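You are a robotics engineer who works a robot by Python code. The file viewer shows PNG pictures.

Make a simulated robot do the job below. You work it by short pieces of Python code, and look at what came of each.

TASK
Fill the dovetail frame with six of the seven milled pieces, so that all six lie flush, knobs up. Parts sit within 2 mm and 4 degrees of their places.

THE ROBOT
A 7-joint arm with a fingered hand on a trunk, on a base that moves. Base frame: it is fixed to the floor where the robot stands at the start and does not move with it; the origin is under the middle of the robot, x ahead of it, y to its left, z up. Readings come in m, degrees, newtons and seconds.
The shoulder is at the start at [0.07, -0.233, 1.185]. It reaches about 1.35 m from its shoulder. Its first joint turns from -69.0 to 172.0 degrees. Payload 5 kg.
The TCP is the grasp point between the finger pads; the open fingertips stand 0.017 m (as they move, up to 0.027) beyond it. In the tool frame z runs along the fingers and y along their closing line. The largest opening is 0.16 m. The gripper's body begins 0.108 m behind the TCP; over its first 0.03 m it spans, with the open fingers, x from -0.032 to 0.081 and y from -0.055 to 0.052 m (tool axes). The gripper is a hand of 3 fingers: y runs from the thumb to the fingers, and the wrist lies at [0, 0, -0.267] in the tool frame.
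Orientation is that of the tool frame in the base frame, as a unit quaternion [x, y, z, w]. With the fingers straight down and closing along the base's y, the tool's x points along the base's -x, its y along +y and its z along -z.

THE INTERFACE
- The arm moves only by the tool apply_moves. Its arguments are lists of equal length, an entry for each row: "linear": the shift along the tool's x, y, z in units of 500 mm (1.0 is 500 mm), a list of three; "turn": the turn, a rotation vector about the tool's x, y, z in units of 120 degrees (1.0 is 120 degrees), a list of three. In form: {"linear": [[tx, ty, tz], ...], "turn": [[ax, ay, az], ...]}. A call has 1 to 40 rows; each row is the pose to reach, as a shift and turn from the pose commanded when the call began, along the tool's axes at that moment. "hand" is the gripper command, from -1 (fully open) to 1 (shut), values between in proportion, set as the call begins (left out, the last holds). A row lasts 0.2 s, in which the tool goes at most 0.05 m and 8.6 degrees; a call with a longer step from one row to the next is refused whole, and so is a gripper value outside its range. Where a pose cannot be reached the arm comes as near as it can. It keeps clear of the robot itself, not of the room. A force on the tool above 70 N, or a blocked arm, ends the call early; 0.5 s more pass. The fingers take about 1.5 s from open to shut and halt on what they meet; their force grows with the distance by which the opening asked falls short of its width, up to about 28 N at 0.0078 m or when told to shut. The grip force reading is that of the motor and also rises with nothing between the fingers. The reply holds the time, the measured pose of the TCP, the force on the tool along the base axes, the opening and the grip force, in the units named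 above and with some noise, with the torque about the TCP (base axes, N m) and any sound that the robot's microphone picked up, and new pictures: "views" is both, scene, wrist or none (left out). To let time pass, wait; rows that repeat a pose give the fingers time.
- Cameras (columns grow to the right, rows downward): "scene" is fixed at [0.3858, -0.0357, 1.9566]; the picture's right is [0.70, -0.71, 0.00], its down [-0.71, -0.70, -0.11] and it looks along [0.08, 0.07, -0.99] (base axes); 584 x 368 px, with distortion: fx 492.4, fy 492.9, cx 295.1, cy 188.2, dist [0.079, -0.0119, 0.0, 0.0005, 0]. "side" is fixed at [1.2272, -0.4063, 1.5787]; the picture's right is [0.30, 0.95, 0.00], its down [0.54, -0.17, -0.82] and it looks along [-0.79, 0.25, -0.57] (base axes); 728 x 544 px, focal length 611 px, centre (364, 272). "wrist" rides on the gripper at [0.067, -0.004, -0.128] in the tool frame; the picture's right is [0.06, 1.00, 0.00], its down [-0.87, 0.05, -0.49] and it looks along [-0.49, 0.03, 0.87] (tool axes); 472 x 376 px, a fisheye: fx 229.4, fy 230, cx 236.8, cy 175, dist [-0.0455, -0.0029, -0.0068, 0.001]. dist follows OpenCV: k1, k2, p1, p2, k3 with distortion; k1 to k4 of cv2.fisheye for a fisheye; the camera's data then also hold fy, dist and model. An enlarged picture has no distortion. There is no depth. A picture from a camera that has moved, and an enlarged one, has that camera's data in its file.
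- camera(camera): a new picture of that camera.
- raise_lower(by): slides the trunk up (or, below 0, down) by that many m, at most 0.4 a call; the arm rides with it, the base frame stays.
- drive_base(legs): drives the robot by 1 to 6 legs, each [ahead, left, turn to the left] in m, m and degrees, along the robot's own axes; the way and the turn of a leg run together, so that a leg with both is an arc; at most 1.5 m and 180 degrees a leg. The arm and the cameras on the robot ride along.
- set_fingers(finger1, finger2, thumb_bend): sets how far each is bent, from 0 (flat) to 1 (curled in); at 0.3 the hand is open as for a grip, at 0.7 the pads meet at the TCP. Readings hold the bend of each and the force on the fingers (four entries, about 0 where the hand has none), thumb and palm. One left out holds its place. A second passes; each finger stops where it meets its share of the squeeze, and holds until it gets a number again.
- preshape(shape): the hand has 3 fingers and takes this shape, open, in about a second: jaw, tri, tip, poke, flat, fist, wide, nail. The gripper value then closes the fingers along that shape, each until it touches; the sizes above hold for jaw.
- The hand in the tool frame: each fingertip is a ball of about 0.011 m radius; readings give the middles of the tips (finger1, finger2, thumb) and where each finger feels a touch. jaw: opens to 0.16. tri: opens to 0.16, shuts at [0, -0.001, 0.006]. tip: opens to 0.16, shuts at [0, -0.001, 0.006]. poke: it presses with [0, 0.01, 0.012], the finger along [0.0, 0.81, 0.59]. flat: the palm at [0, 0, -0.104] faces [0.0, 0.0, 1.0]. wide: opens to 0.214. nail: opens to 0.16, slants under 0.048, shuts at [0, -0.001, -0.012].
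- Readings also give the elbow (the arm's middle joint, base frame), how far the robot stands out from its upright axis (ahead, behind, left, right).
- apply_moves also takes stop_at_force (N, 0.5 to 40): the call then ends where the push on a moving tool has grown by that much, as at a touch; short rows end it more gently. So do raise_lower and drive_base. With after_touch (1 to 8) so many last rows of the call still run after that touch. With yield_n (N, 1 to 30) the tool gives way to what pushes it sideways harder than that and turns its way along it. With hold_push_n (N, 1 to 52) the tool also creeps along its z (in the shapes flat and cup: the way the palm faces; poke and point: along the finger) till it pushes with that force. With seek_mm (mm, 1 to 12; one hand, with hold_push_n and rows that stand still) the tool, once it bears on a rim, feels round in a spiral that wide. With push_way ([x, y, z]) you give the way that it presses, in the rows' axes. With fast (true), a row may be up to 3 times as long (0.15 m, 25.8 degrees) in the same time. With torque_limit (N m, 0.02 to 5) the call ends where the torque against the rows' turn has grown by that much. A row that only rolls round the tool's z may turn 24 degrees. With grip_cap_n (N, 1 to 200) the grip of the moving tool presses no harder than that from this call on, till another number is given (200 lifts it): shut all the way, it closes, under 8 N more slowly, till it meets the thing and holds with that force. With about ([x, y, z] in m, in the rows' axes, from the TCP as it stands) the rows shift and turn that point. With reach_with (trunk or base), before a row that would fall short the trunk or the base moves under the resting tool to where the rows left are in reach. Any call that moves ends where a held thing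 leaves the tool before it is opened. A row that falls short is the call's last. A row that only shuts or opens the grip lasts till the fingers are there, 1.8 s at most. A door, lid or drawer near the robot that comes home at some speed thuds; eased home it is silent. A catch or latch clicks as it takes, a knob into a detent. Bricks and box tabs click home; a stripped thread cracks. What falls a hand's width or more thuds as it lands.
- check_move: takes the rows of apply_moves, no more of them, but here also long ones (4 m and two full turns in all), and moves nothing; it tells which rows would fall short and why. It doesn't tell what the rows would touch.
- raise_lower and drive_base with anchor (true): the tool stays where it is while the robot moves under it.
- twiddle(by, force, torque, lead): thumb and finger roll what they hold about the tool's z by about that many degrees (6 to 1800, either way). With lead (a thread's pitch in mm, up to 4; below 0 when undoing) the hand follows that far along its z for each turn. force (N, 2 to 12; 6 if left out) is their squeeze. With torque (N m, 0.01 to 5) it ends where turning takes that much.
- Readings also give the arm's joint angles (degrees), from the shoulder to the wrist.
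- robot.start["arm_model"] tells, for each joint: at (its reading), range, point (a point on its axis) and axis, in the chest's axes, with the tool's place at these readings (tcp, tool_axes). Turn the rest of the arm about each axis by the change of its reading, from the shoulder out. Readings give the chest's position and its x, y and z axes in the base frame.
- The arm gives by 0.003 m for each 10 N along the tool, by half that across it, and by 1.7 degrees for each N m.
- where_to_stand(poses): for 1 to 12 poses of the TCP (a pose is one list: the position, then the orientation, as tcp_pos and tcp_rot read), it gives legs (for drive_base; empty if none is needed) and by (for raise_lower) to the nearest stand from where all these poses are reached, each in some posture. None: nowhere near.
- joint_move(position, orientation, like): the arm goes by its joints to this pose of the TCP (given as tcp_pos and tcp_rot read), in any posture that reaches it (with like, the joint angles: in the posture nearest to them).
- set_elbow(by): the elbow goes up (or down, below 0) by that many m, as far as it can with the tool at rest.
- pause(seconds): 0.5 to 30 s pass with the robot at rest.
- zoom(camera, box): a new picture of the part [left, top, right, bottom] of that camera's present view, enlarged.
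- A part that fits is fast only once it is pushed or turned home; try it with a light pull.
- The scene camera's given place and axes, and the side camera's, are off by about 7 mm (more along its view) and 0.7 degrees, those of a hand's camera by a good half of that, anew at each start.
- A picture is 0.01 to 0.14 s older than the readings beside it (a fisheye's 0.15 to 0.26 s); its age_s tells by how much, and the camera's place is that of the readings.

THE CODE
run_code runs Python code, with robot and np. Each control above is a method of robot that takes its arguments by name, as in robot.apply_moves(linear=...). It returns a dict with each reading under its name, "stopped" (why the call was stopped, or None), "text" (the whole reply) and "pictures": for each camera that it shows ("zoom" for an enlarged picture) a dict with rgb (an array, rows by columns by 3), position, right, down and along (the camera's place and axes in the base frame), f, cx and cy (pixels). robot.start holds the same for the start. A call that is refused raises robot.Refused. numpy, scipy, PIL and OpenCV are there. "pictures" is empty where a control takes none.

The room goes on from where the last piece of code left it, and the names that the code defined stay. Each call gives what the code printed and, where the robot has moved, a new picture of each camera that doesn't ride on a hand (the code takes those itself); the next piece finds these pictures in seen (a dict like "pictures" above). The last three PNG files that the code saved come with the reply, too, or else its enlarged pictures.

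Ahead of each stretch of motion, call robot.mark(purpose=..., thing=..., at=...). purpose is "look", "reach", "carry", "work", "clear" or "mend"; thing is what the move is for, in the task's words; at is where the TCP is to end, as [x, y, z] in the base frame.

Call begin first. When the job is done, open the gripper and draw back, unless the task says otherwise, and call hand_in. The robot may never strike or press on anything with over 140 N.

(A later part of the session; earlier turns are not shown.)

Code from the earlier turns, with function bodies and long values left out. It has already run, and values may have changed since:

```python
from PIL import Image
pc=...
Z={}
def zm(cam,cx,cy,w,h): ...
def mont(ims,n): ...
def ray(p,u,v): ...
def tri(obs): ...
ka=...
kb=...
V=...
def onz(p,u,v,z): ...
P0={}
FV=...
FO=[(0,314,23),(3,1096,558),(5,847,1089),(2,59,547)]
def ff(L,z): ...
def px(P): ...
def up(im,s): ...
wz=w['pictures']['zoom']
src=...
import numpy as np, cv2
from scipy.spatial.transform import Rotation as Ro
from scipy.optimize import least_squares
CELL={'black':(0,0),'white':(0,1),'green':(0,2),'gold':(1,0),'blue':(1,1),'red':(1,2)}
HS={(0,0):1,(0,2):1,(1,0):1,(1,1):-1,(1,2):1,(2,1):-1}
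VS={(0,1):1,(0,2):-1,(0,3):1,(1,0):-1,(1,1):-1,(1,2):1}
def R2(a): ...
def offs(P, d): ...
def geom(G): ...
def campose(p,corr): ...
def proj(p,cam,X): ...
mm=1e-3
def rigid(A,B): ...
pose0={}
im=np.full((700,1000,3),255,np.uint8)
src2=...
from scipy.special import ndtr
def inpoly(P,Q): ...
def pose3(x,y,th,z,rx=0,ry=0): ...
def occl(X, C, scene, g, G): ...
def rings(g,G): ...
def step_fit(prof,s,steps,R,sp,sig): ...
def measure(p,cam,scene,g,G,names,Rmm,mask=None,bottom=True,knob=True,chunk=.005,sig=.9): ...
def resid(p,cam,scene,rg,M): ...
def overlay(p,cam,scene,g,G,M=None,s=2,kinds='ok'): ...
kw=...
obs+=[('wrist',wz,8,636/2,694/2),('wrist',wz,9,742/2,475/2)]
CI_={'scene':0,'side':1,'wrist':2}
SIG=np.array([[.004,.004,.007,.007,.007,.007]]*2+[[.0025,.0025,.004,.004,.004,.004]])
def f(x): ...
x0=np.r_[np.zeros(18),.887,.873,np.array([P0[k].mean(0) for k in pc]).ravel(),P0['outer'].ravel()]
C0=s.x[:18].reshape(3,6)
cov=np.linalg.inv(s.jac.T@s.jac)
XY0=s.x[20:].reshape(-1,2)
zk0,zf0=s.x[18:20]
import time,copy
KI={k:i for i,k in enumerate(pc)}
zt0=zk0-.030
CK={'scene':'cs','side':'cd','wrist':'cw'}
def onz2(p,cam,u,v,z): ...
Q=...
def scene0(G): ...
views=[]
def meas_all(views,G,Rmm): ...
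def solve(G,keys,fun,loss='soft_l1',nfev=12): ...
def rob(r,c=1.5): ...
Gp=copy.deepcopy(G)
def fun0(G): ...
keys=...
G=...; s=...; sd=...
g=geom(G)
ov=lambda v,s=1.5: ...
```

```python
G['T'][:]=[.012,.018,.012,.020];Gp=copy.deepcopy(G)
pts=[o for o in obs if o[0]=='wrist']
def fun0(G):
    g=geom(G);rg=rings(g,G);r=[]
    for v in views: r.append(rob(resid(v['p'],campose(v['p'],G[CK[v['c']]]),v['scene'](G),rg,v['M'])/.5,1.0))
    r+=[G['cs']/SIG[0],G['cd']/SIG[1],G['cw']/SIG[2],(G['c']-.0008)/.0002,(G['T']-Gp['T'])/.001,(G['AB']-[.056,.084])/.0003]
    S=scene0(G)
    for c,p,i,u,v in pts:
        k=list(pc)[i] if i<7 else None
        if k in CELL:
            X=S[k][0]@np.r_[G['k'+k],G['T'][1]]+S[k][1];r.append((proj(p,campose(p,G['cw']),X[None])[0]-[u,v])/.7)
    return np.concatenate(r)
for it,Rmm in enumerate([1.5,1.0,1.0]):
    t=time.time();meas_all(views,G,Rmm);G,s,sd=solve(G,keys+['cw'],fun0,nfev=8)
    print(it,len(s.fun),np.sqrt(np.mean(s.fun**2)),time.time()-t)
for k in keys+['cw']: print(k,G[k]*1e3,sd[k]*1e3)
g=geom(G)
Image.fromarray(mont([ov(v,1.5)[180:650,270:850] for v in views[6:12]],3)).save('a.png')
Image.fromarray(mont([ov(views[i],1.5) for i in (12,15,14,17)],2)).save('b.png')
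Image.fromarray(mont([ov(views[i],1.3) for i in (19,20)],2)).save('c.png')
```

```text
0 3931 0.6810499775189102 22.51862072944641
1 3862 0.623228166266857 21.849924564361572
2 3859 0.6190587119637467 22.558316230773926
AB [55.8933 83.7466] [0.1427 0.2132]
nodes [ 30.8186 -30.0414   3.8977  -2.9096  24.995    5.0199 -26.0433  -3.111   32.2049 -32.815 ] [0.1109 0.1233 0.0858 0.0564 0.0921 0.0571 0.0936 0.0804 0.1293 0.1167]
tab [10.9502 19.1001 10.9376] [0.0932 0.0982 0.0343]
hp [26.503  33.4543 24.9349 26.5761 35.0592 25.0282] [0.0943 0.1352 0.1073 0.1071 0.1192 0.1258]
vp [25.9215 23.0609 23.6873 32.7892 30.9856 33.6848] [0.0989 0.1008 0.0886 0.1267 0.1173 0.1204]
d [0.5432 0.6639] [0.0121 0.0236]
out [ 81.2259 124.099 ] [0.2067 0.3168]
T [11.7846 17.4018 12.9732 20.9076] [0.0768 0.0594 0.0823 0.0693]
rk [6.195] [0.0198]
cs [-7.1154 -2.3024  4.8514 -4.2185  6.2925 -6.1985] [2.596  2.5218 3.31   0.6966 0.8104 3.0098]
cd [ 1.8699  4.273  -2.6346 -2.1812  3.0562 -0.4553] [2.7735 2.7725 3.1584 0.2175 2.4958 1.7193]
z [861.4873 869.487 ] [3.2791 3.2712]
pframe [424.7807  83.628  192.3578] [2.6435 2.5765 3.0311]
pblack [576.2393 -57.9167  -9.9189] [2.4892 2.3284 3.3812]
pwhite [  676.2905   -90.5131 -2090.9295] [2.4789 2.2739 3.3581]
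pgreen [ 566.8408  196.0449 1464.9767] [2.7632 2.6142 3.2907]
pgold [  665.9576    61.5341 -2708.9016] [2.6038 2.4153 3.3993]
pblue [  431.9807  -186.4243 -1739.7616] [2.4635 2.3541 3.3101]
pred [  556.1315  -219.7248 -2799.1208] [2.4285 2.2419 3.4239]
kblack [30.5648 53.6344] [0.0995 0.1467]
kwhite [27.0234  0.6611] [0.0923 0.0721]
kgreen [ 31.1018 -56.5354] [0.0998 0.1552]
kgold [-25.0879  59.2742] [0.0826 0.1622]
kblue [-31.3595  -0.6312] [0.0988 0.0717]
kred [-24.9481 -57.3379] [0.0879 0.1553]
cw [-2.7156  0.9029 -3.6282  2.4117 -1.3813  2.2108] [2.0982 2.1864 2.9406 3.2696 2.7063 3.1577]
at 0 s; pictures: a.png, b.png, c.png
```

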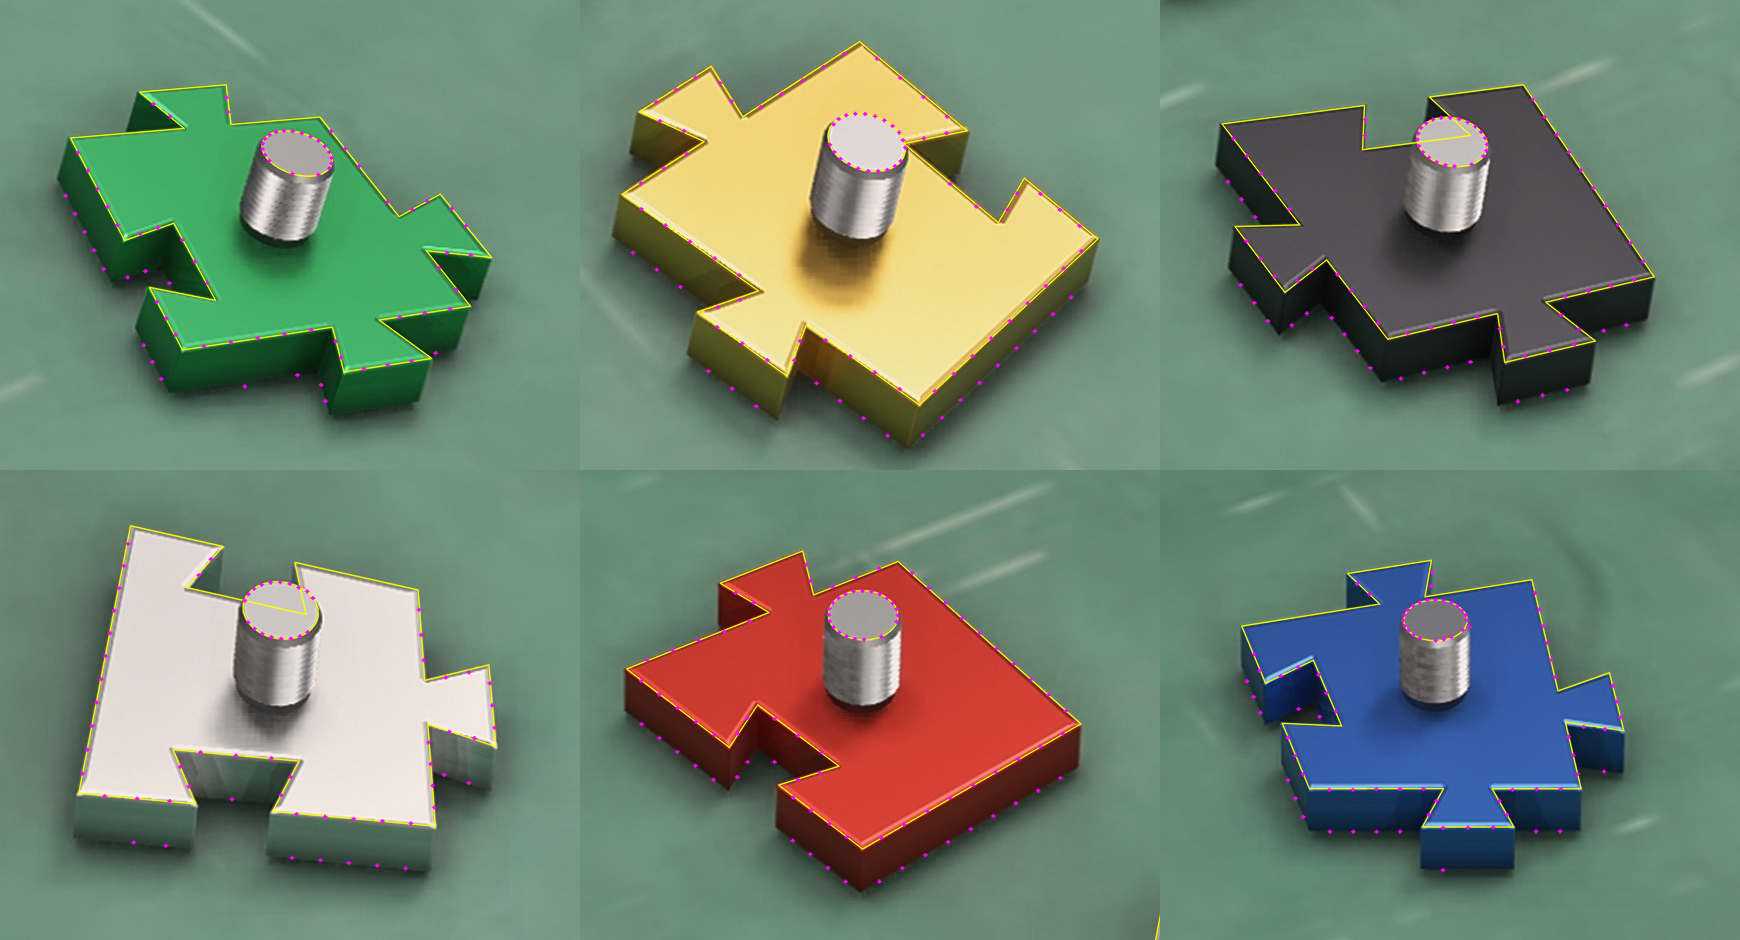

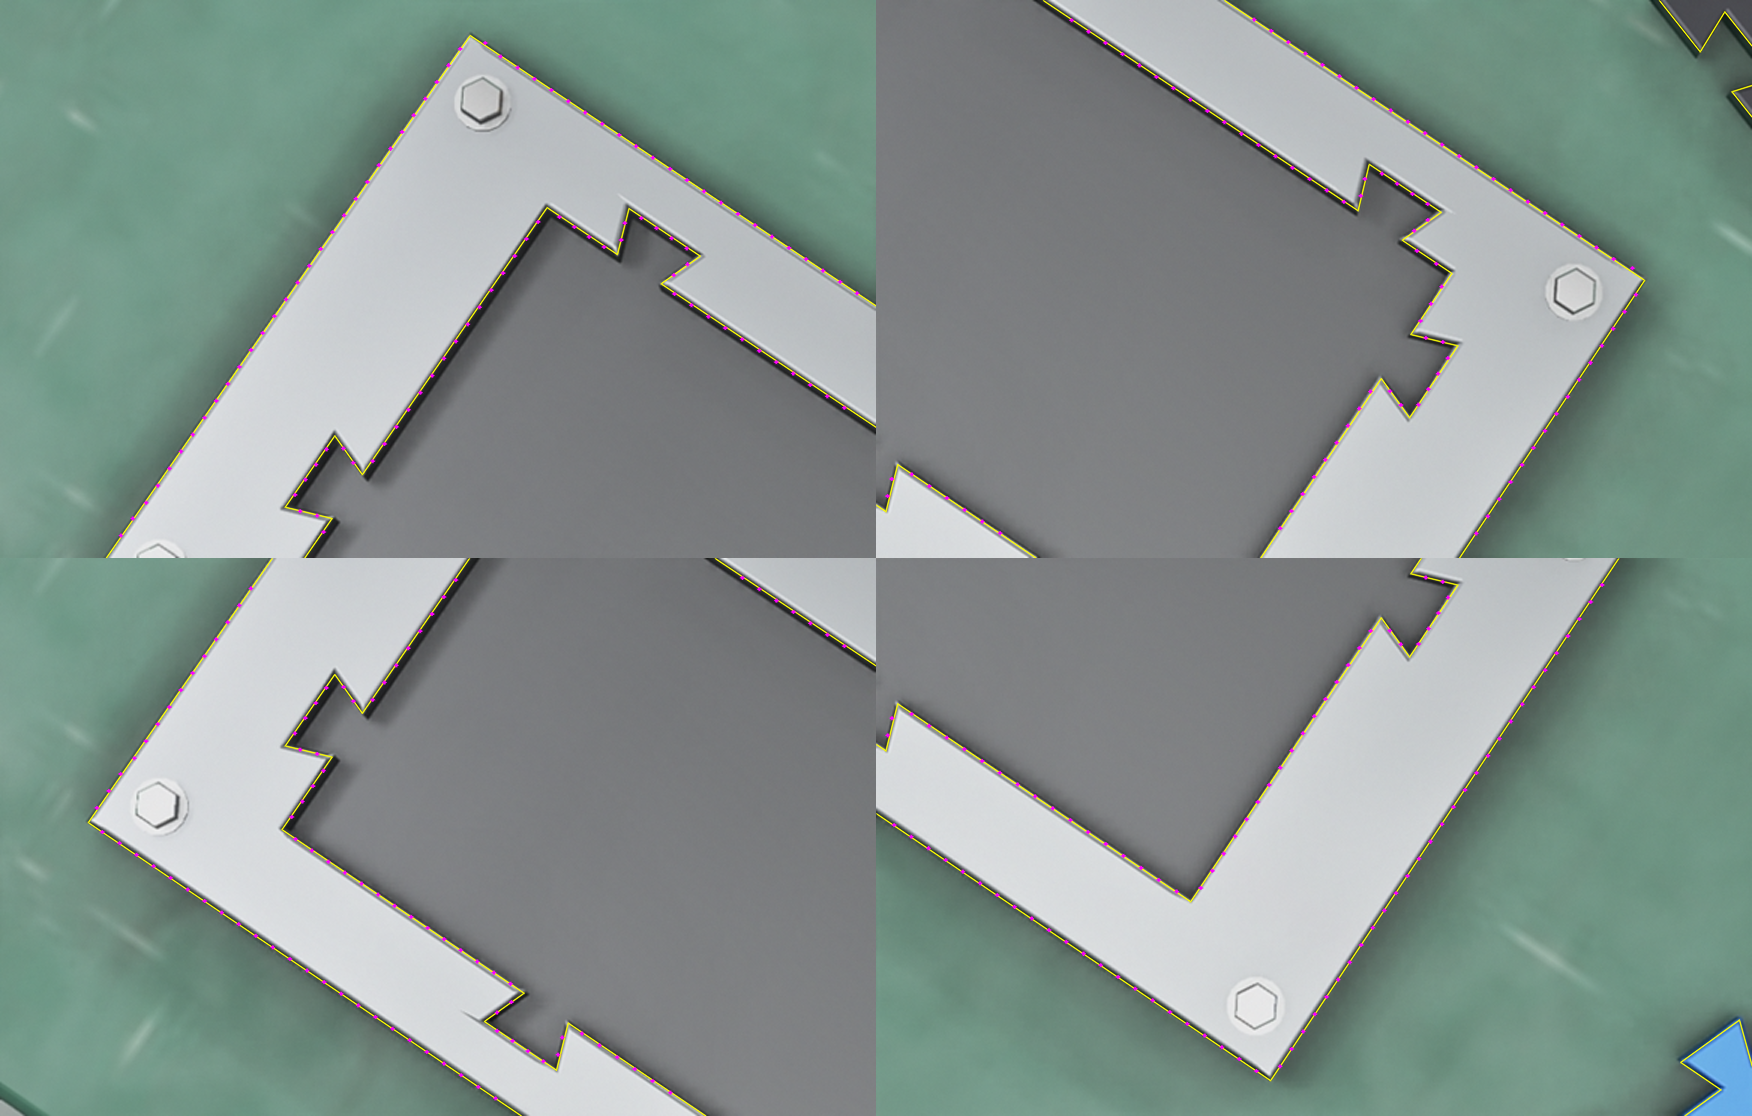

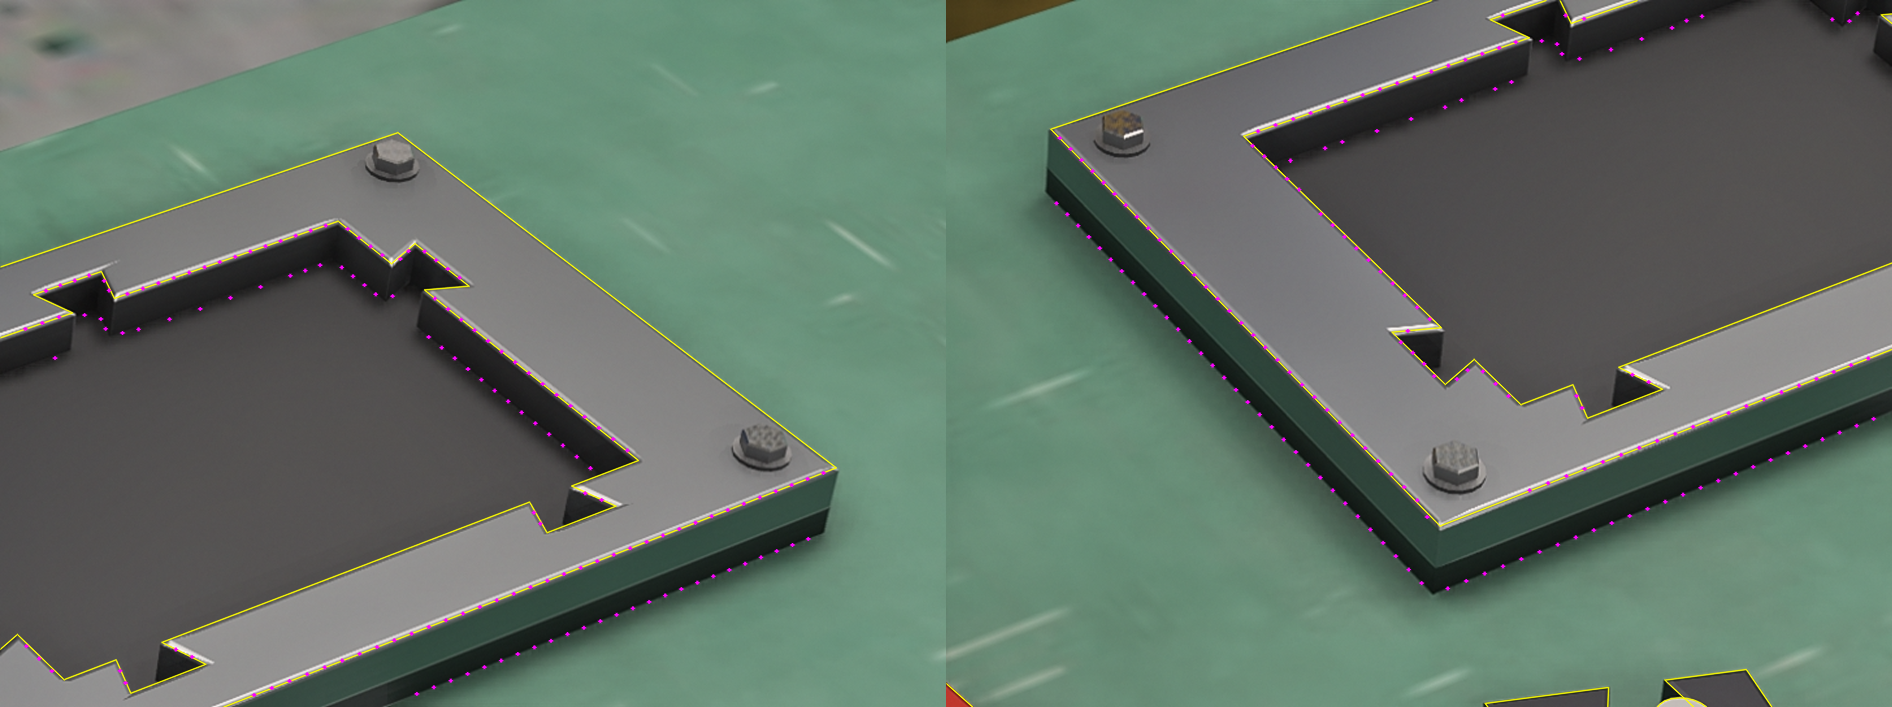

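```python
RD=np.diag([-1.,1,-1])
def Rz(deg): return Ro.from_euler('z',deg,degrees=True).as_matrix()
def Rtool(psi): return Rz(psi)@RD
last=robot.start
print(last['tcp_pos'],last['tcp_rot'])
def cur(r=None):
    r=r or last
    return np.array(r['tcp_pos'],float),Ro.from_quat(r['tcp_rot']).as_matrix()
def yaw(R):
    Q=R@RD.T;return np.degrees(np.arctan2(Q[1,0]-Q[0,1],Q[0,0]+Q[1,1]))
def rows(poses,base=None):
    p0,R0=base or cur();L=[];T=[]
    for p,R in poses:
        L.append((R0.T@(np.array(p)-p0)/.5).tolist());T.append((Ro.from_matrix(R0.T@R).as_rotvec()/np.radians(120)).tolist())
    return dict(linear=L,turn=T)
def knob(k,G): 
    p=G['p'+k];return p[:2]+R2(p[2])@G['k'+k]
def slot(k,G):
    p=G['pframe'];return p[:2]+R2(p[2])@G['k'+k]
DEL={k:(np.degrees(G['pframe'][2]-G['p'+k][2])+180)%360-180 for k in CELL}
for k in CELL: print(k,knob(k,G),slot(k,G),round(DEL[k],1))
for k in CELL:
  for nm,xy in (('pick',knob(k,G)),('place',slot(k,G))):
    for sg in (1,-1):
        ps_=[([*xy,.88],Rtool(sg*a)) for a in range(0,181,20)]
        r=robot.check_move(**rows(ps_))
        print(k,nm,sg,r['text'][:230].replace('\n',' '))
```

```text
[0.5765, -0.5578, 1.1606] [0.001, 1.0, 0.002, -0.001]
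black [ 0.6073 -0.0046] [0.4445 0.1421] 11.6
white [ 0.6634 -0.1143] [0.4512 0.0894] 130.8
green [0.6263 0.221 ] [0.4661 0.0341] -72.9
gold [0.7136 0.0182] [0.3888 0.137 ] 166.2
blue [ 0.4366 -0.1554] [0.3941 0.077 ] 110.7
red [ 0.5604 -0.1573] [0.4113 0.0226] 171.4
black pick 1 would fall short: row 1, 2, 3, 4, 5, 6, 7, 8, 9, 10 (row 1: joint 1, 2 at its end (1 is at the shoulder); short by 0.103 m and 0.0 degrees; another posture of the arm reaches the last pose; with reach_with the robot looks for a pl
black pick -1 would fall short: row 1, 2, 3, 4, 5, 6, 7, 8, 9, 10 (row 1: joint 1, 2 at its end (1 is at the shoulder); short by 0.103 m and 0.0 degrees; another posture of the arm reaches the last pose; with reach_with the robot looks for a pl
black place 1 would fall short: row 1, 2, 3, 4, 5, 6, 7, 8, 9, 10 (row 1: joint 1, 2 at its end (1 is at the shoulder); short by 0.246 m and 0.0 degrees; another posture of the arm reaches the last pose; with reach_with the robot looks for a pl
black place -1 would fall short: row 1, 2, 3, 4, 5, 6, 7, 8, 9, 10 (row 1: joint 1, 2 at its end (1 is at the shoulder); short by 0.246 m and 0.0 degrees; another posture of the arm reaches the last pose; with reach_with the robot looks for a pl
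white pick 1 would fall short: row 1, 2, 3, 4, 5, 6, 7, 8, 9, 10 (row 1: joint 1, 2 at its end (1 is at the shoulder); short by 0.01 m and 0.0 degrees; another posture of the arm reaches the last pose; with reach_with the robot looks for a pla
white pick -1 would fall short: row 1, 2, 3, 4, 5, 6, 7, 8, 9, 10 (row 1: joint 1, 2 at its end (1 is at the shoulder); short by 0.01 m and 0.0 degrees; another posture of the arm reaches the last pose; with reach_with the robot looks for a pla
white place 1 would fall short: row 1, 2, 3, 4, 5, 6, 7, 8, 9, 10 (row 1: joint 1, 2 at its end (1 is at the shoulder); short by 0.193 m and 0.0 degrees; another posture of the arm reaches the last pose; with reach_with the robot looks for a pl
white place -1 would fall short: row 1, 2, 3, 4, 5, 6, 7, 8, 9, 10 (row 1: joint 1, 2 at its end (1 is at the shoulder); short by 0.193 m and 0.0 degrees; another posture of the arm reaches the last pose; with reach_with the robot looks for a pl
green pick 1 would fall short: row 1, 2, 3, 4, 5, 6, 7, 8, 9, 10 (row 1: joint 1, 2, 5 at its end (1 is at the shoulder); short by 0.329 m and 0.0 degrees; another posture of the arm reaches the last pose; with reach_with the robot looks for a
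green pick -1 would fall short: row 1, 2, 3, 4, 5, 6, 7, 8, 9, 10 (row 1: joint 1, 2, 5 at its end (1 is at the shoulder); short by 0.329 m and 0.0 degrees; another posture of the arm reaches the last pose; with reach_with the robot looks for a
green place 1 would fall short: row 1, 2, 3, 4, 5, 6, 7, 8, 9, 10 (row 1: joint 1, 2 at its end (1 is at the shoulder); short by 0.138 m and 0.0 degrees; another posture of the arm reaches the last pose; with reach_with the robot looks for a pl
green place -1 would fall short: row 1, 2, 3, 4, 5, 6, 7, 8, 9, 10 (row 1: joint 1, 2 at its end (1 is at the shoulder); short by 0.138 m and 0.0 degrees; another posture of the arm reaches the last pose; with reach_with the robot looks for a pl
gold pick 1 would fall short: row 1, 2, 3, 4, 5, 6, 7, 8, 9, 10 (row 1: joint 1, 2 at its end (1 is at the shoulder); short by 0.153 m and 0.0 degrees; another posture of the arm reaches the last pose; with reach_with the robot looks for a pl
gold pick -1 would fall short: row 1, 2, 3, 4, 5, 6, 7, 8, 9, 10 (row 1: joint 1, 2 at its end (1 is at the shoulder); short by 0.153 m and 0.0 degrees; another posture of the arm reaches the last pose; with reach_with the robot looks for a pl
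gold place 1 would fall short: row 1, 2, 3, 4, 5, 6, 7, 8, 9, 10 (row 1: joint 2, 4 at its end (1 is at the shoulder); short by 0.254 m and 0.0 degrees; another posture of the arm reaches the last pose; with reach_with the robot looks for a pl
gold place -1 would fall short: row 1, 2, 3, 4, 5, 6, 7, 8, 9, 10 (row 1: joint 2, 4 at its end (1 is at the shoulder); short by 0.254 m and 0.0 degrees; another posture of the arm reaches the last pose; with reach_with the robot looks for a pl
blue pick 1 would fall short: row 1, 2, 3, 4, 5, 6, 7, 8, 9, 10 (row 1: joint 2, 4 at its end (1 is at the shoulder); short by 0.14 m and 0.0 degrees; the last pose is in reach with the trunk moved by 0.15 m; with reach_with the robot looks f
blue pick -1 would fall short: row 1, 2, 3, 4, 5, 6, 7, 8, 9, 10 (row 1: joint 2, 4 at its end (1 is at the shoulder); short by 0.14 m and 0.0 degrees; the last pose is in reach with the trunk moved by 0.15 m; with reach_with the robot looks f
blue place 1 would fall short: row 1, 2, 3, 4, 5, 6, 7, 8, 9, 10 (row 1: joint 2, 4 at its end (1 is at the shoulder); short by 0.287 m and 0.0 degrees; another posture of the arm reaches the last pose; with reach_with the robot looks for a pl
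blue place -1 would fall short: row 1, 2, 3, 4, 5, 6, 7, 8, 9, 10 (row 1: joint 2, 4 at its end (1 is at the shoulder); short by 0.287 m and 0.0 degrees; another posture of the arm reaches the last pose; with reach_with the robot looks for a pl
red pick 1 would fall short: row 10 (row 10: joint 1, 7 at its end (1 is at the shoulder); short by 0.001 m and 98.0 degrees; another posture of the arm reaches the last pose; with reach_with the robot looks for a place from which the rows a
red pick -1 would fall short: row 6, 7, 8, 9, 10 (row 6: joint 1, 7 at its end (1 is at the shoulder); short by 0.001 m and 18.0 degrees; another posture of the arm reaches the last pose; with reach_with the robot looks for a place from which
red place 1 would fall short: row 1, 2, 3, 4, 5, 6, 7, 8, 9, 10 (row 1: joint 2, 4 at its end (1 is at the shoulder); short by 0.238 m and 0.0 degrees; another posture of the arm reaches the last pose; with reach_with the robot looks for a pl
red place -1 would fall short: row 1, 2, 3, 4, 5, 6, 7, 8, 9, 10 (row 1: joint 2, 4 at its end (1 is at the shoulder); short by 0.238 m and 0.0 degrees; another posture of the arm reaches the last pose; with reach_with the robot looks for a pl
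at 0 s; pictures: scene, side
```

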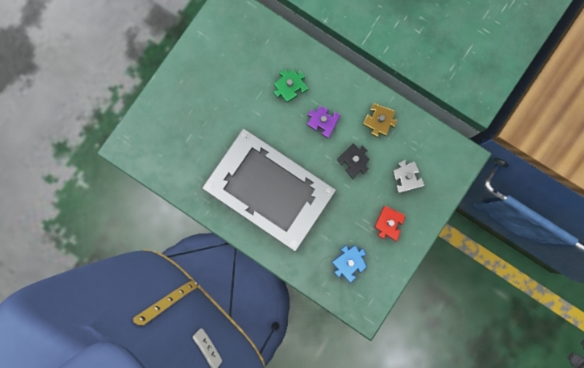

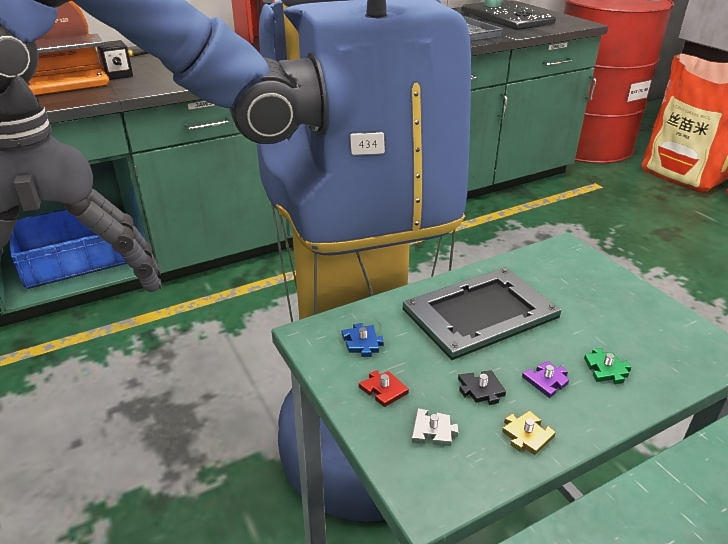

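```python
am=robot.start['arm_model'];q0=np.array(am['at']);QR=np.array(am['range']);AP=np.array(am['point']);AX=np.array(am['axis']);AX/=np.linalg.norm(AX,axis=1)[:,None]
print(r['text'])
TR0=np.array(am['tool_axes']).T
def rod(a,t):
    K=np.array([[0,-a[2],a[1]],[a[2],0,-a[0]],[-a[1],a[0],0]]);return np.eye(3)+np.sin(t)*K+(1-np.cos(t))*K@K
def fk(q,full=False):
    R=np.eye(3);t=np.zeros(3);pts=[]
    for i in range(7):
        pts.append(R@AP[i]+t);Ri=rod(AX[i],np.radians(q[i]-q0[i]));t=t+R@(AP[i]-Ri@AP[i]);R=R@Ri
    return (R@np.array(am['tcp'])+t,R@TR0,np.array(pts)) if full else (R@np.array(am['tcp'])+t,R@TR0)
CH=np.array([0.0025,-0.0055,1.1848])
mid=QR.mean(1);half=(QR[:,1]-QR[:,0])/2
def ik(p,R,qi,ch=CH,w=.02,q3=None):
    def f(q):
        a,b=fk(q);r=np.r_[(a+ch-p)*100,Ro.from_matrix(b@R.T).as_rotvec()*30,w*((q-mid)/half)[:6]**4]
        return r
    s=least_squares(f,np.clip(qi,QR[:,0]+.1,QR[:,1]-.1),bounds=(QR[:,0],QR[:,1]),x_scale=30,max_nfev=80)
    return s.x,np.linalg.norm(s.fun[:6])
T=[('pick '+k,knob(k,G)) for k in CELL]+[('place '+k,slot(k,G)) for k in CELL]
rng=np.random.default_rng(0)
for dz in (0,.15,.3):
    print('trunk',dz)
    for nm,xy in [T[i] for i in (2,3,4,5,6,9,11)]:
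        sols=[]
        for qi in [q0,[40,90,0,100,0,0,0],[30,60,-60,100,0,60,0],[30,60,60,100,0,-60,0],[90,60,-60,100,40,60,0]]:
            q,e=ik(np.r_[xy,.88],Rtool(0),np.array(qi,float),CH+[0,0,dz],w=.1)
            if e<.05 and not any(np.abs(q-s_).max()<15 for s_ in sols): sols.append(q)
        for q in sols: print('  ',nm,q.round(0),'margin',np.minimum(q-QR[:,0],QR[:,1]-q)[:6].min().round(0),'elbow',(fk(q,True)[2][3]+CH+[0,0,dz]).round(2))
poses=[[*xy,.88,0,1,0,0] for nm,xy in T]
print(robot.where_to_stand(poses=poses)['text'])
```

```text
would fall short: row 1, 2, 3, 4, 5, 6, 7, 8, 9, 10 (row 1: joint 2, 4 at its end (1 is at the shoulder); short by 0.238 m and 0.0 degrees; another posture of the arm reaches the last pose; with reach_with the robot looks for a place from which the rows are in reach)
fingertips at the last pose, as now bent (base frame): [[0.424, -0.067, 0.873], [0.394, -0.067, 0.873], [0.409, 0.115, 0.874]]
trunk 0
   pick green [ 115.   -2. -113.  102.  -61.   20.  104.] margin 21.0 elbow [ 0.58 -0.17  1.41]
   pick gold [ 116.   16. -119.  105.  -63.   18.   88.] margin 21.0 elbow [ 0.57 -0.35  1.41]
   pick red [-56. 145.  54. 133. -60.  11.  91.] margin 2.0 elbow [ 0.48 -0.53  1.44]
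   pick red [ 120.   37. -120.  132.  -66.   10.   91.] margin 12.0 elbow [ 0.48 -0.55  1.4 ]
   place black [ 119.    2. -108.  128.  -59.   12.  125.] margin 16.0 elbow [ 0.57 -0.21  1.45]
   place gold [ 119.   -0. -106.  134.  -58.   10.  133.] margin 10.0 elbow [ 0.56 -0.19  1.45]
   place red [ 120.   13. -111.  142.  -59.    8.  126.] margin 2.0 elbow [ 0.56 -0.32  1.45]
trunk 0.15
   pick green [ 101.   -3. -115.   98.  -63.    8.  100.] margin 20.0 elbow [ 0.62 -0.16  1.43]
   pick gold [ 101.   16. -118.  102.  -63.    6.   85.] margin 21.0 elbow [ 0.61 -0.35  1.43]
   pick blue [ 102.   35. -123.  142.  -66.  -14.  102.] margin 2.0 elbow [ 0.54 -0.53  1.42]
   pick red [ 102.   37. -120.  128.  -66.   -6.   87.] margin 16.0 elbow [ 0.53 -0.54  1.42]
   place black [ 102.   -1. -115.  124.  -62.   -3.  121.] margin 20.0 elbow [ 0.62 -0.19  1.44]
   place gold [ 102.   -4. -114.  129.  -62.   -6.  129.] margin 15.0 elbow [ 0.62 -0.16  1.44]
   place red [ 103.    9. -119.  137.  -62.  -10.  122.] margin 7.0 elbow [ 0.62 -0.29  1.44]
trunk 0.3
   pick green [  85.   -4. -115.   89.  -65.   -4.   92.] margin 19.0 elbow [ 0.62 -0.16  1.42]
   pick green [  20.   -9.  -45.   93.   19. -114.  -62.] margin 1.0 elbow [ 0.28 -0.12  0.98]
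   pick gold [  86.   15. -116.   93.  -63.   -5.   77.] margin 21.0 elbow [ 0.62 -0.35  1.44]
   pick gold [  17.   -5.  -23.   97.    7. -115.  -73.] margin 0.0 elbow [ 0.27 -0.18  0.96]
   pick blue [  82.   37. -121.  131.  -66.  -28.   90.] margin 13.0 elbow [ 0.53 -0.54  1.4 ]
   pick red [  84.   37. -117.  118.  -64.  -18.   79.] margin 20.0 elbow [ 0.53 -0.54  1.42]
   place black [  85.   -0. -119.  115.  -64.  -16.  112.] margin 20.0 elbow [ 0.63 -0.2   1.42]
   place gold [  85.   -3. -120.  119.  -65.  -19.  119.] margin 19.0 elbow [ 0.62 -0.17  1.42]
   place red [  85.   11. -123.  126.  -64.  -24.  112.] margin 18.0 elbow [ 0.62 -0.3   1.42]
legs: [[-0.075, 0.0, 0.0]]
by: 0.0
at 0 s; pictures: scene, side
```

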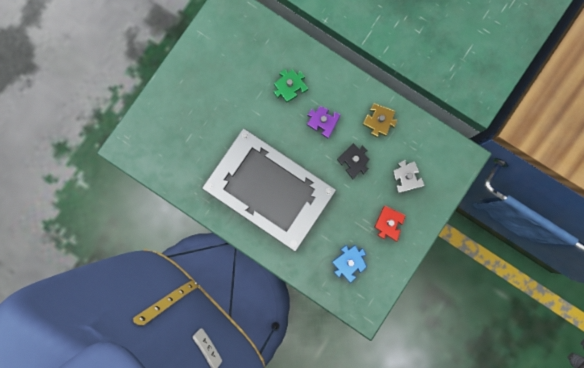

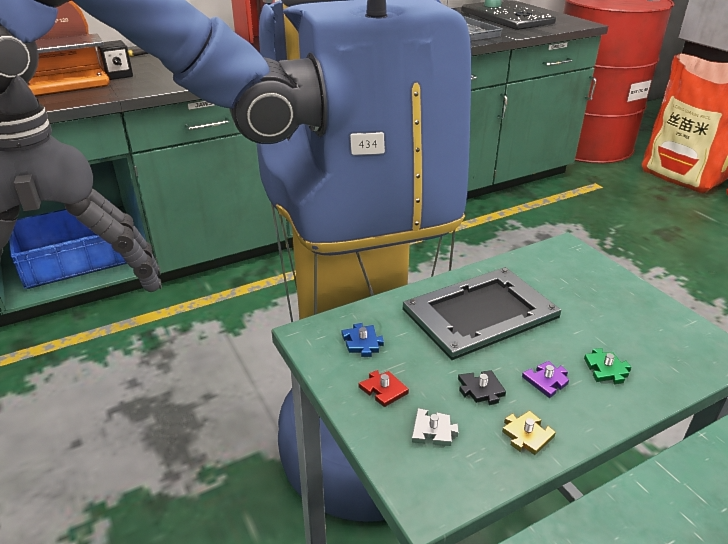

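```python
a=zm('side',120,250,120,90);b=zm('wrist',365,190,110,110);c=zm('wrist',105,190,110,110)
Image.fromarray(mont([a['rgb'],b['rgb'],c['rgb']],3)).save('a.png')
ch=CH+[0,0,.28]
pH=np.r_[knob('red',G),.98]
qH,e=ik(pH,Rtool(-25),np.array([84,37,-117,118,-64,-18,100.]),ch,w=.1);print(qH,e)
for s_ in np.linspace(0,1,11):
    p,R,pts_=fk(q0+(qH-q0)*s_,True);print((p+ch).round(3),R[:,2].round(2),(pts_[3]+ch).round(2))
```

```text
[  98.4988   36.7749 -120.0178  126.4509  -65.4097   -8.6491  110.927 ] 0.00019320787041565221
[ 0.572 -0.551  1.451] [ 0.   -0.01 -1.  ] [ 0.14 -0.63  1.86]
[ 0.53  -0.62   1.385] [ 0.05  0.09 -0.99] [ 0.08 -0.7   1.78]
[ 0.504 -0.64   1.296] [ 0.07  0.19 -0.98] [ 0.04 -0.75  1.69]
[ 0.499 -0.611  1.201] [ 0.08  0.3  -0.95] [ 0.04 -0.78  1.6 ]
[ 0.512 -0.542  1.119] [ 0.05  0.39 -0.92] [ 0.08 -0.79  1.51]
[ 0.531 -0.448  1.058] [ 0.01  0.45 -0.89] [ 0.14 -0.79  1.43]
[ 0.547 -0.346  1.02 ] [-0.05  0.47 -0.88] [ 0.22 -0.77  1.39]
[ 0.553 -0.253  0.999] [-0.1   0.42 -0.9 ] [ 0.32 -0.73  1.37]
[ 0.551 -0.185  0.987] [-0.12  0.33 -0.94] [ 0.41 -0.68  1.39]
[ 0.55  -0.152  0.979] [-0.09  0.18 -0.98] [ 0.48 -0.62  1.45]
[ 0.56  -0.157  0.98 ] [-0.  0. -1.] [ 0.54 -0.54  1.52]
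at 0 s; pictures: none, as the robot has not moved
```

View /workdir/runs/start0/a.png

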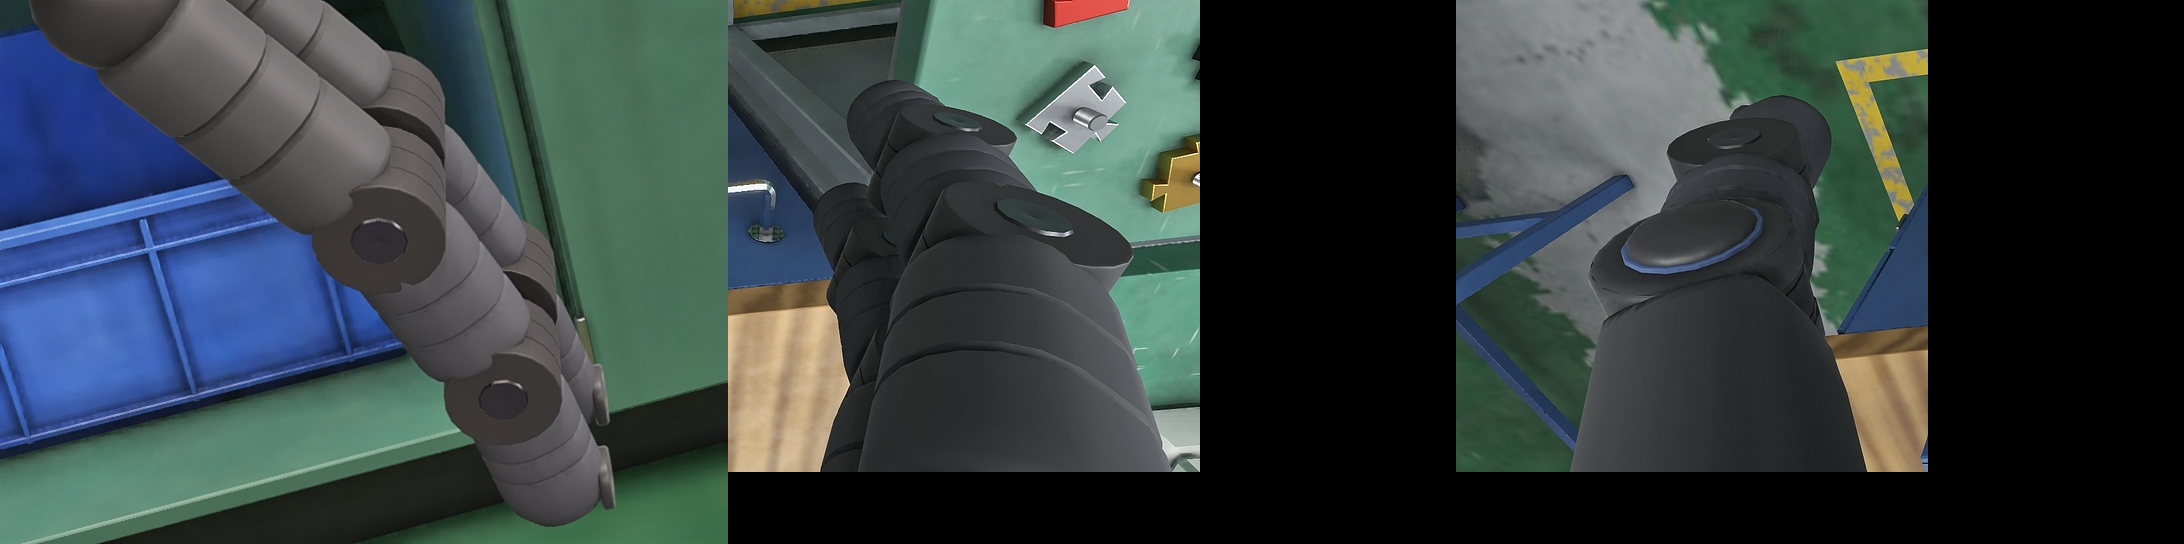

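```python
LOG=[]
def show(r):
    global last
    last=r;LOG.append({k:v for k,v in r.items() if k!='pictures'})
    p,R=cur(r)
    print('t',r['clock'],'stopped',r['stopped'],'| tcp',p,'yaw %.2f'%yaw(R),'z-axis',R[:,2],'| F',r['wrist_force'],'Tq',r['ft_torque'],'| w',r['gripper_width'],'gf',r['gripper_force'],r['finger forces'],'\n   tips',r['fingertips'],'q',r['joint angles'])
    return r
robot.mark(purpose='reach',thing='red piece',at=[*knob('red',G).tolist(),.98])
show(robot.preshape(shape='tri'))
show(robot.raise_lower(by=.28))
r=show(robot.joint_move(position=pH.tolist(),orientation=Ro.from_matrix(Rtool(-25)).as_quat().tolist(),like=qH.tolist()))
print(r['text'])
w1=robot.camera(camera='wrist')['pictures']['wrist']
Image.fromarray(up(w1['rgb'],2)).save('a.png')
```

```text
t 0.9 stopped None | tcp [ 0.5762 -0.5577  1.161 ] yaw -0.11 z-axis [-0.002  0.004 -1.   ] | F [-0.1, -0.4, 0.4] Tq [-0.01, -0.02, 0.01] | w 0.1599 gf 0.1 [0.1, 0.0, 0.1, 0.1, 0.0, 0.1] 
   tips [[0.0147, 0.0904, 0.0073], [-0.0161, 0.0903, 0.0075], [-0.0003, -0.0918, 0.0047]] q [-4.9, 133.8, 9.6, 111.7, -73.1, 40.7, 33.8]
t 4.9 stopped None | tcp [ 0.577  -0.5577  1.4405] yaw -0.11 z-axis [-0.002  0.004 -1.   ] | F [0.2, -1.0, 1.0] Tq [-0.01, 0.03, 0.0] | w 0.1599 gf 0.0 [0.1, 0.0, 0.1, 0.0, 0.0, 0.0] 
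   tips [[0.0147, 0.0904, 0.0073], [-0.0161, 0.0903, 0.0075], [-0.0003, -0.0918, 0.0047]] q [-4.9, 133.8, 9.7, 111.8, -73.1, 40.7, 33.9]
t 14.1 stopped None | tcp [ 0.5603 -0.1577  0.9806] yaw -24.96 z-axis [-0.0043 -0.0011 -1.    ] | F [0.9, 0.4, 0.3] Tq [0.03, -0.01, 0.03] | w 0.16 gf 0.0 [0.0, 0.0, 0.0, 0.0, 0.0, 0.1] 
   tips [[0.0151, 0.0898, 0.0062], [-0.0152, 0.0903, 0.0059], [-0.0003, -0.0918, 0.0047]] q [96.8, 37.2, -116.9, 127.1, -68.7, -9.2, 111.9]
clock: 14.1
tcp_pos: [0.5603, -0.1577, 0.9806]
tcp_rot: [0.216, 0.976, -0.001, -0.002]
wrist_force: [0.9, 0.4, 0.3]
ft_torque: [0.03, -0.01, 0.03]
gripper_width: 0.16
gripper_force: 0.0
shape: tri
bend: [0.3, 0.3, 0.3]
finger forces: [0.0, 0.0, 0.0, 0.0, 0.0, 0.1]
fingertips: [[0.0151, 0.0898, 0.0062], [-0.0152, 0.0903, 0.0059], [-0.0003, -0.0918, 0.0047]]
joint angles: [96.8, 37.2, -116.9, 127.1, -68.7, -9.2, 111.9]
elbow: [0.5391, -0.5467, 1.5026]
trunk travel left (down, up): [-0.855, 0.085]
robot x, y, heading: [-0.0008, 0.0009, -0.4]
stands out: [0.635, 0.28, 0.28, 0.645]
chest position: [0.0064, -0.0049, 1.4638]
chest axes: [[1.0, 0.0, -0.0043], [0.0, 1.0, 0.0036], [0.0043, -0.0036, 1.0]]
at 14 s; pictures: scene, side, a.png
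```

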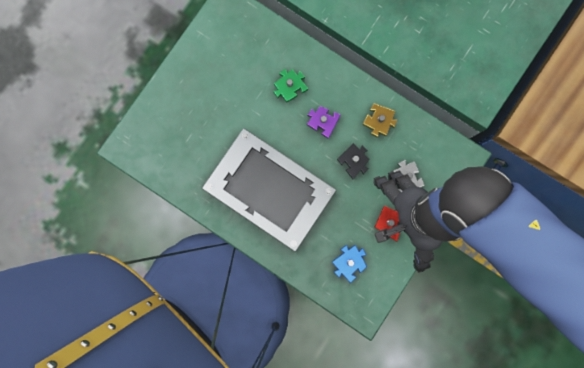

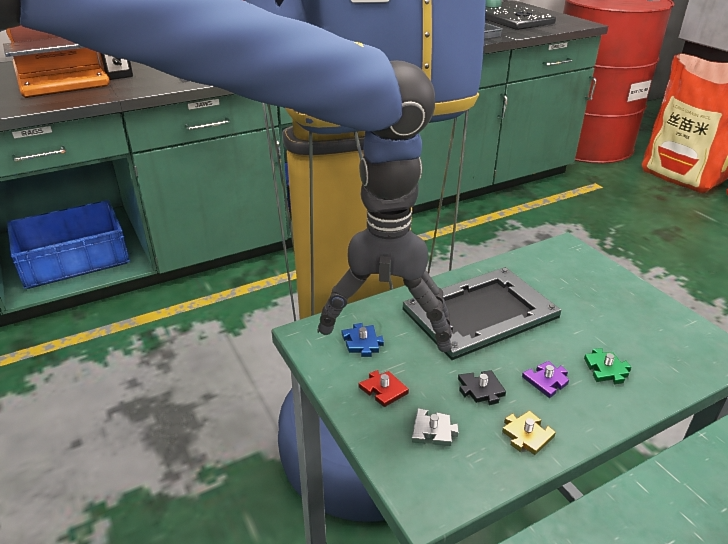

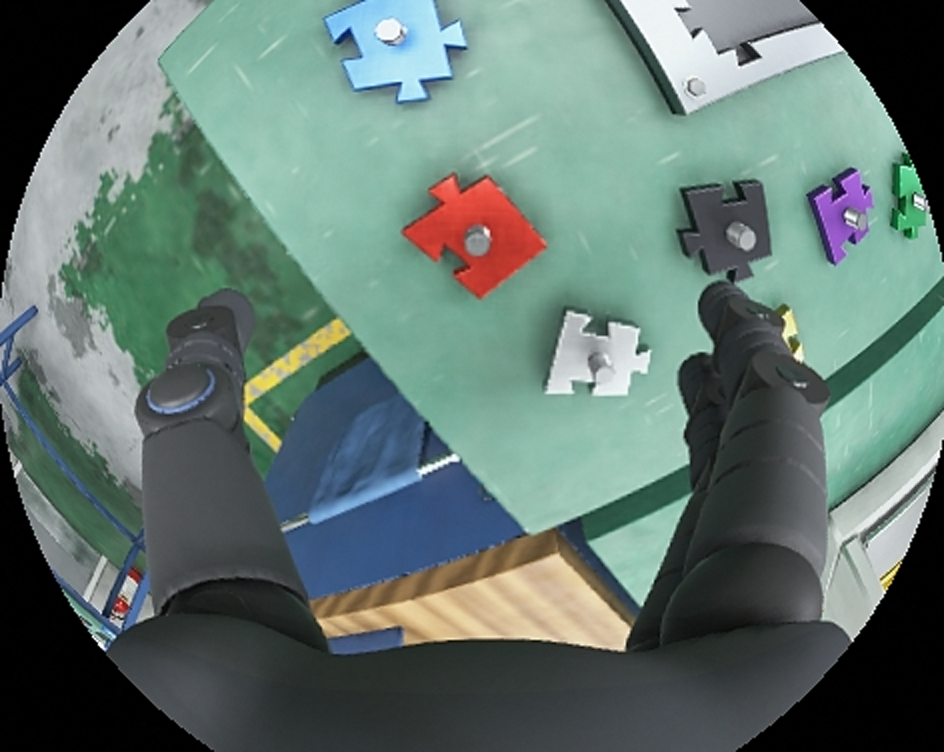

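```python
BASEPIC=robot.start['pictures']
def zoom_at(cam,X,size_m=None,minw=None,full=None):
    p=full or (BASEPIC[cam] if cam!='wrist' else robot.camera(camera='wrist')['pictures']['wrist'])
    H,W=p['rgb'].shape[:2];c=campose(p,G[CK[cam]])
    u=proj(p,c,np.array([X]))[0];d=np.linalg.norm(X-c[0])
    w=max(W/6,(size_m or 0)*p['f']/d*(W/H if cam!='wrist' else 1));h=w*H/W if cam!='wrist' else w
    u[0]=np.clip(u[0],w/2,W-w/2);u[1]=np.clip(u[1],h/2,H-h/2)
    return zm(cam,float(u[0]),float(u[1]),w,h)
def fitcam(vs,S,corr,Rs=(6,3,1.5,1.0),prior=None):
    # vs: views of one camera pose; returns corr
    H={'c_':np.array(corr,float)};rg=rings(g,G)
    for Rmm in Rs:
        for v in vs: v['M']=measure(v['p'],campose(v['p'],H['c_']),S,g,G,v['names'],Rmm,mask=v.get('mask'))
        H,s,sd=solve(H,['c_'],lambda H:np.concatenate([rob(resid(v['p'],campose(v['p'],H['c_']),S,rg,v['M'])/.7,max(1,Rmm)) for v in vs]+[(H['c_']-corr)/.02]),nfev=15)
    return H['c_'],np.sqrt(np.mean(s.fun**2)),len(s.fun),sd['c_']
S=scene0(G)
W1=[dict(p=zoom_at('wrist',np.r_[knob(k,G),G['z'][0]],.095,full=w1),names=[k]) for k in ('red','blue','white','black')]
W1.append(dict(p=zoom_at('wrist',np.r_[.49,0.0,G['z'][1]],.11,full=w1),names=['frame','outer']))
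c1,e,n,sd=fitcam(W1,S,G['cw']);print(c1*1e3,e,n,sd*1e3)
Image.fromarray(mont([overlay(v['p'],campose(v['p'],c1),S,g,G,v['M'],1.3) for v in W1],3)).save('a.png')
p,R=cur();tips=np.array(last['fingertips'])@R.T+p
TP={}
ims=[]
for cam in ('side','scene','wrist'):
    for nm,X in (('f',tips[:2].mean(0)),('t',tips[2])):
        q=zoom_at(cam,X,full=w1 if cam=='wrist' else None);TP[cam,nm]=q
        c=campose(q,G[CK[cam]]);im=q['rgb'].copy();im=(255*(im/255.)**.6).astype(np.uint8)
        for t in tips:
            u=proj(q,c,t[None])[0];rr=.011*q['f']/np.linalg.norm(t-c[0])
            cv2.circle(im,tuple(int(x) for x in np.round(u*16-8)),int(rr*16),(255,255,0),1,cv2.LINE_AA,4)
        ims.append(im)
Image.fromarray(mont(ims,2)).save('b.png')
ST=[dict(r=last,w=w1,c=c1)]
```

```text
[-1.1303 -0.6923 -0.8328 -3.1684 -1.6511  0.6055] 0.5731301155252676 731 [0.1482 0.1308 0.0647 0.4897 0.502  0.2919]
at 14 s; pictures: a.png, b.png
```

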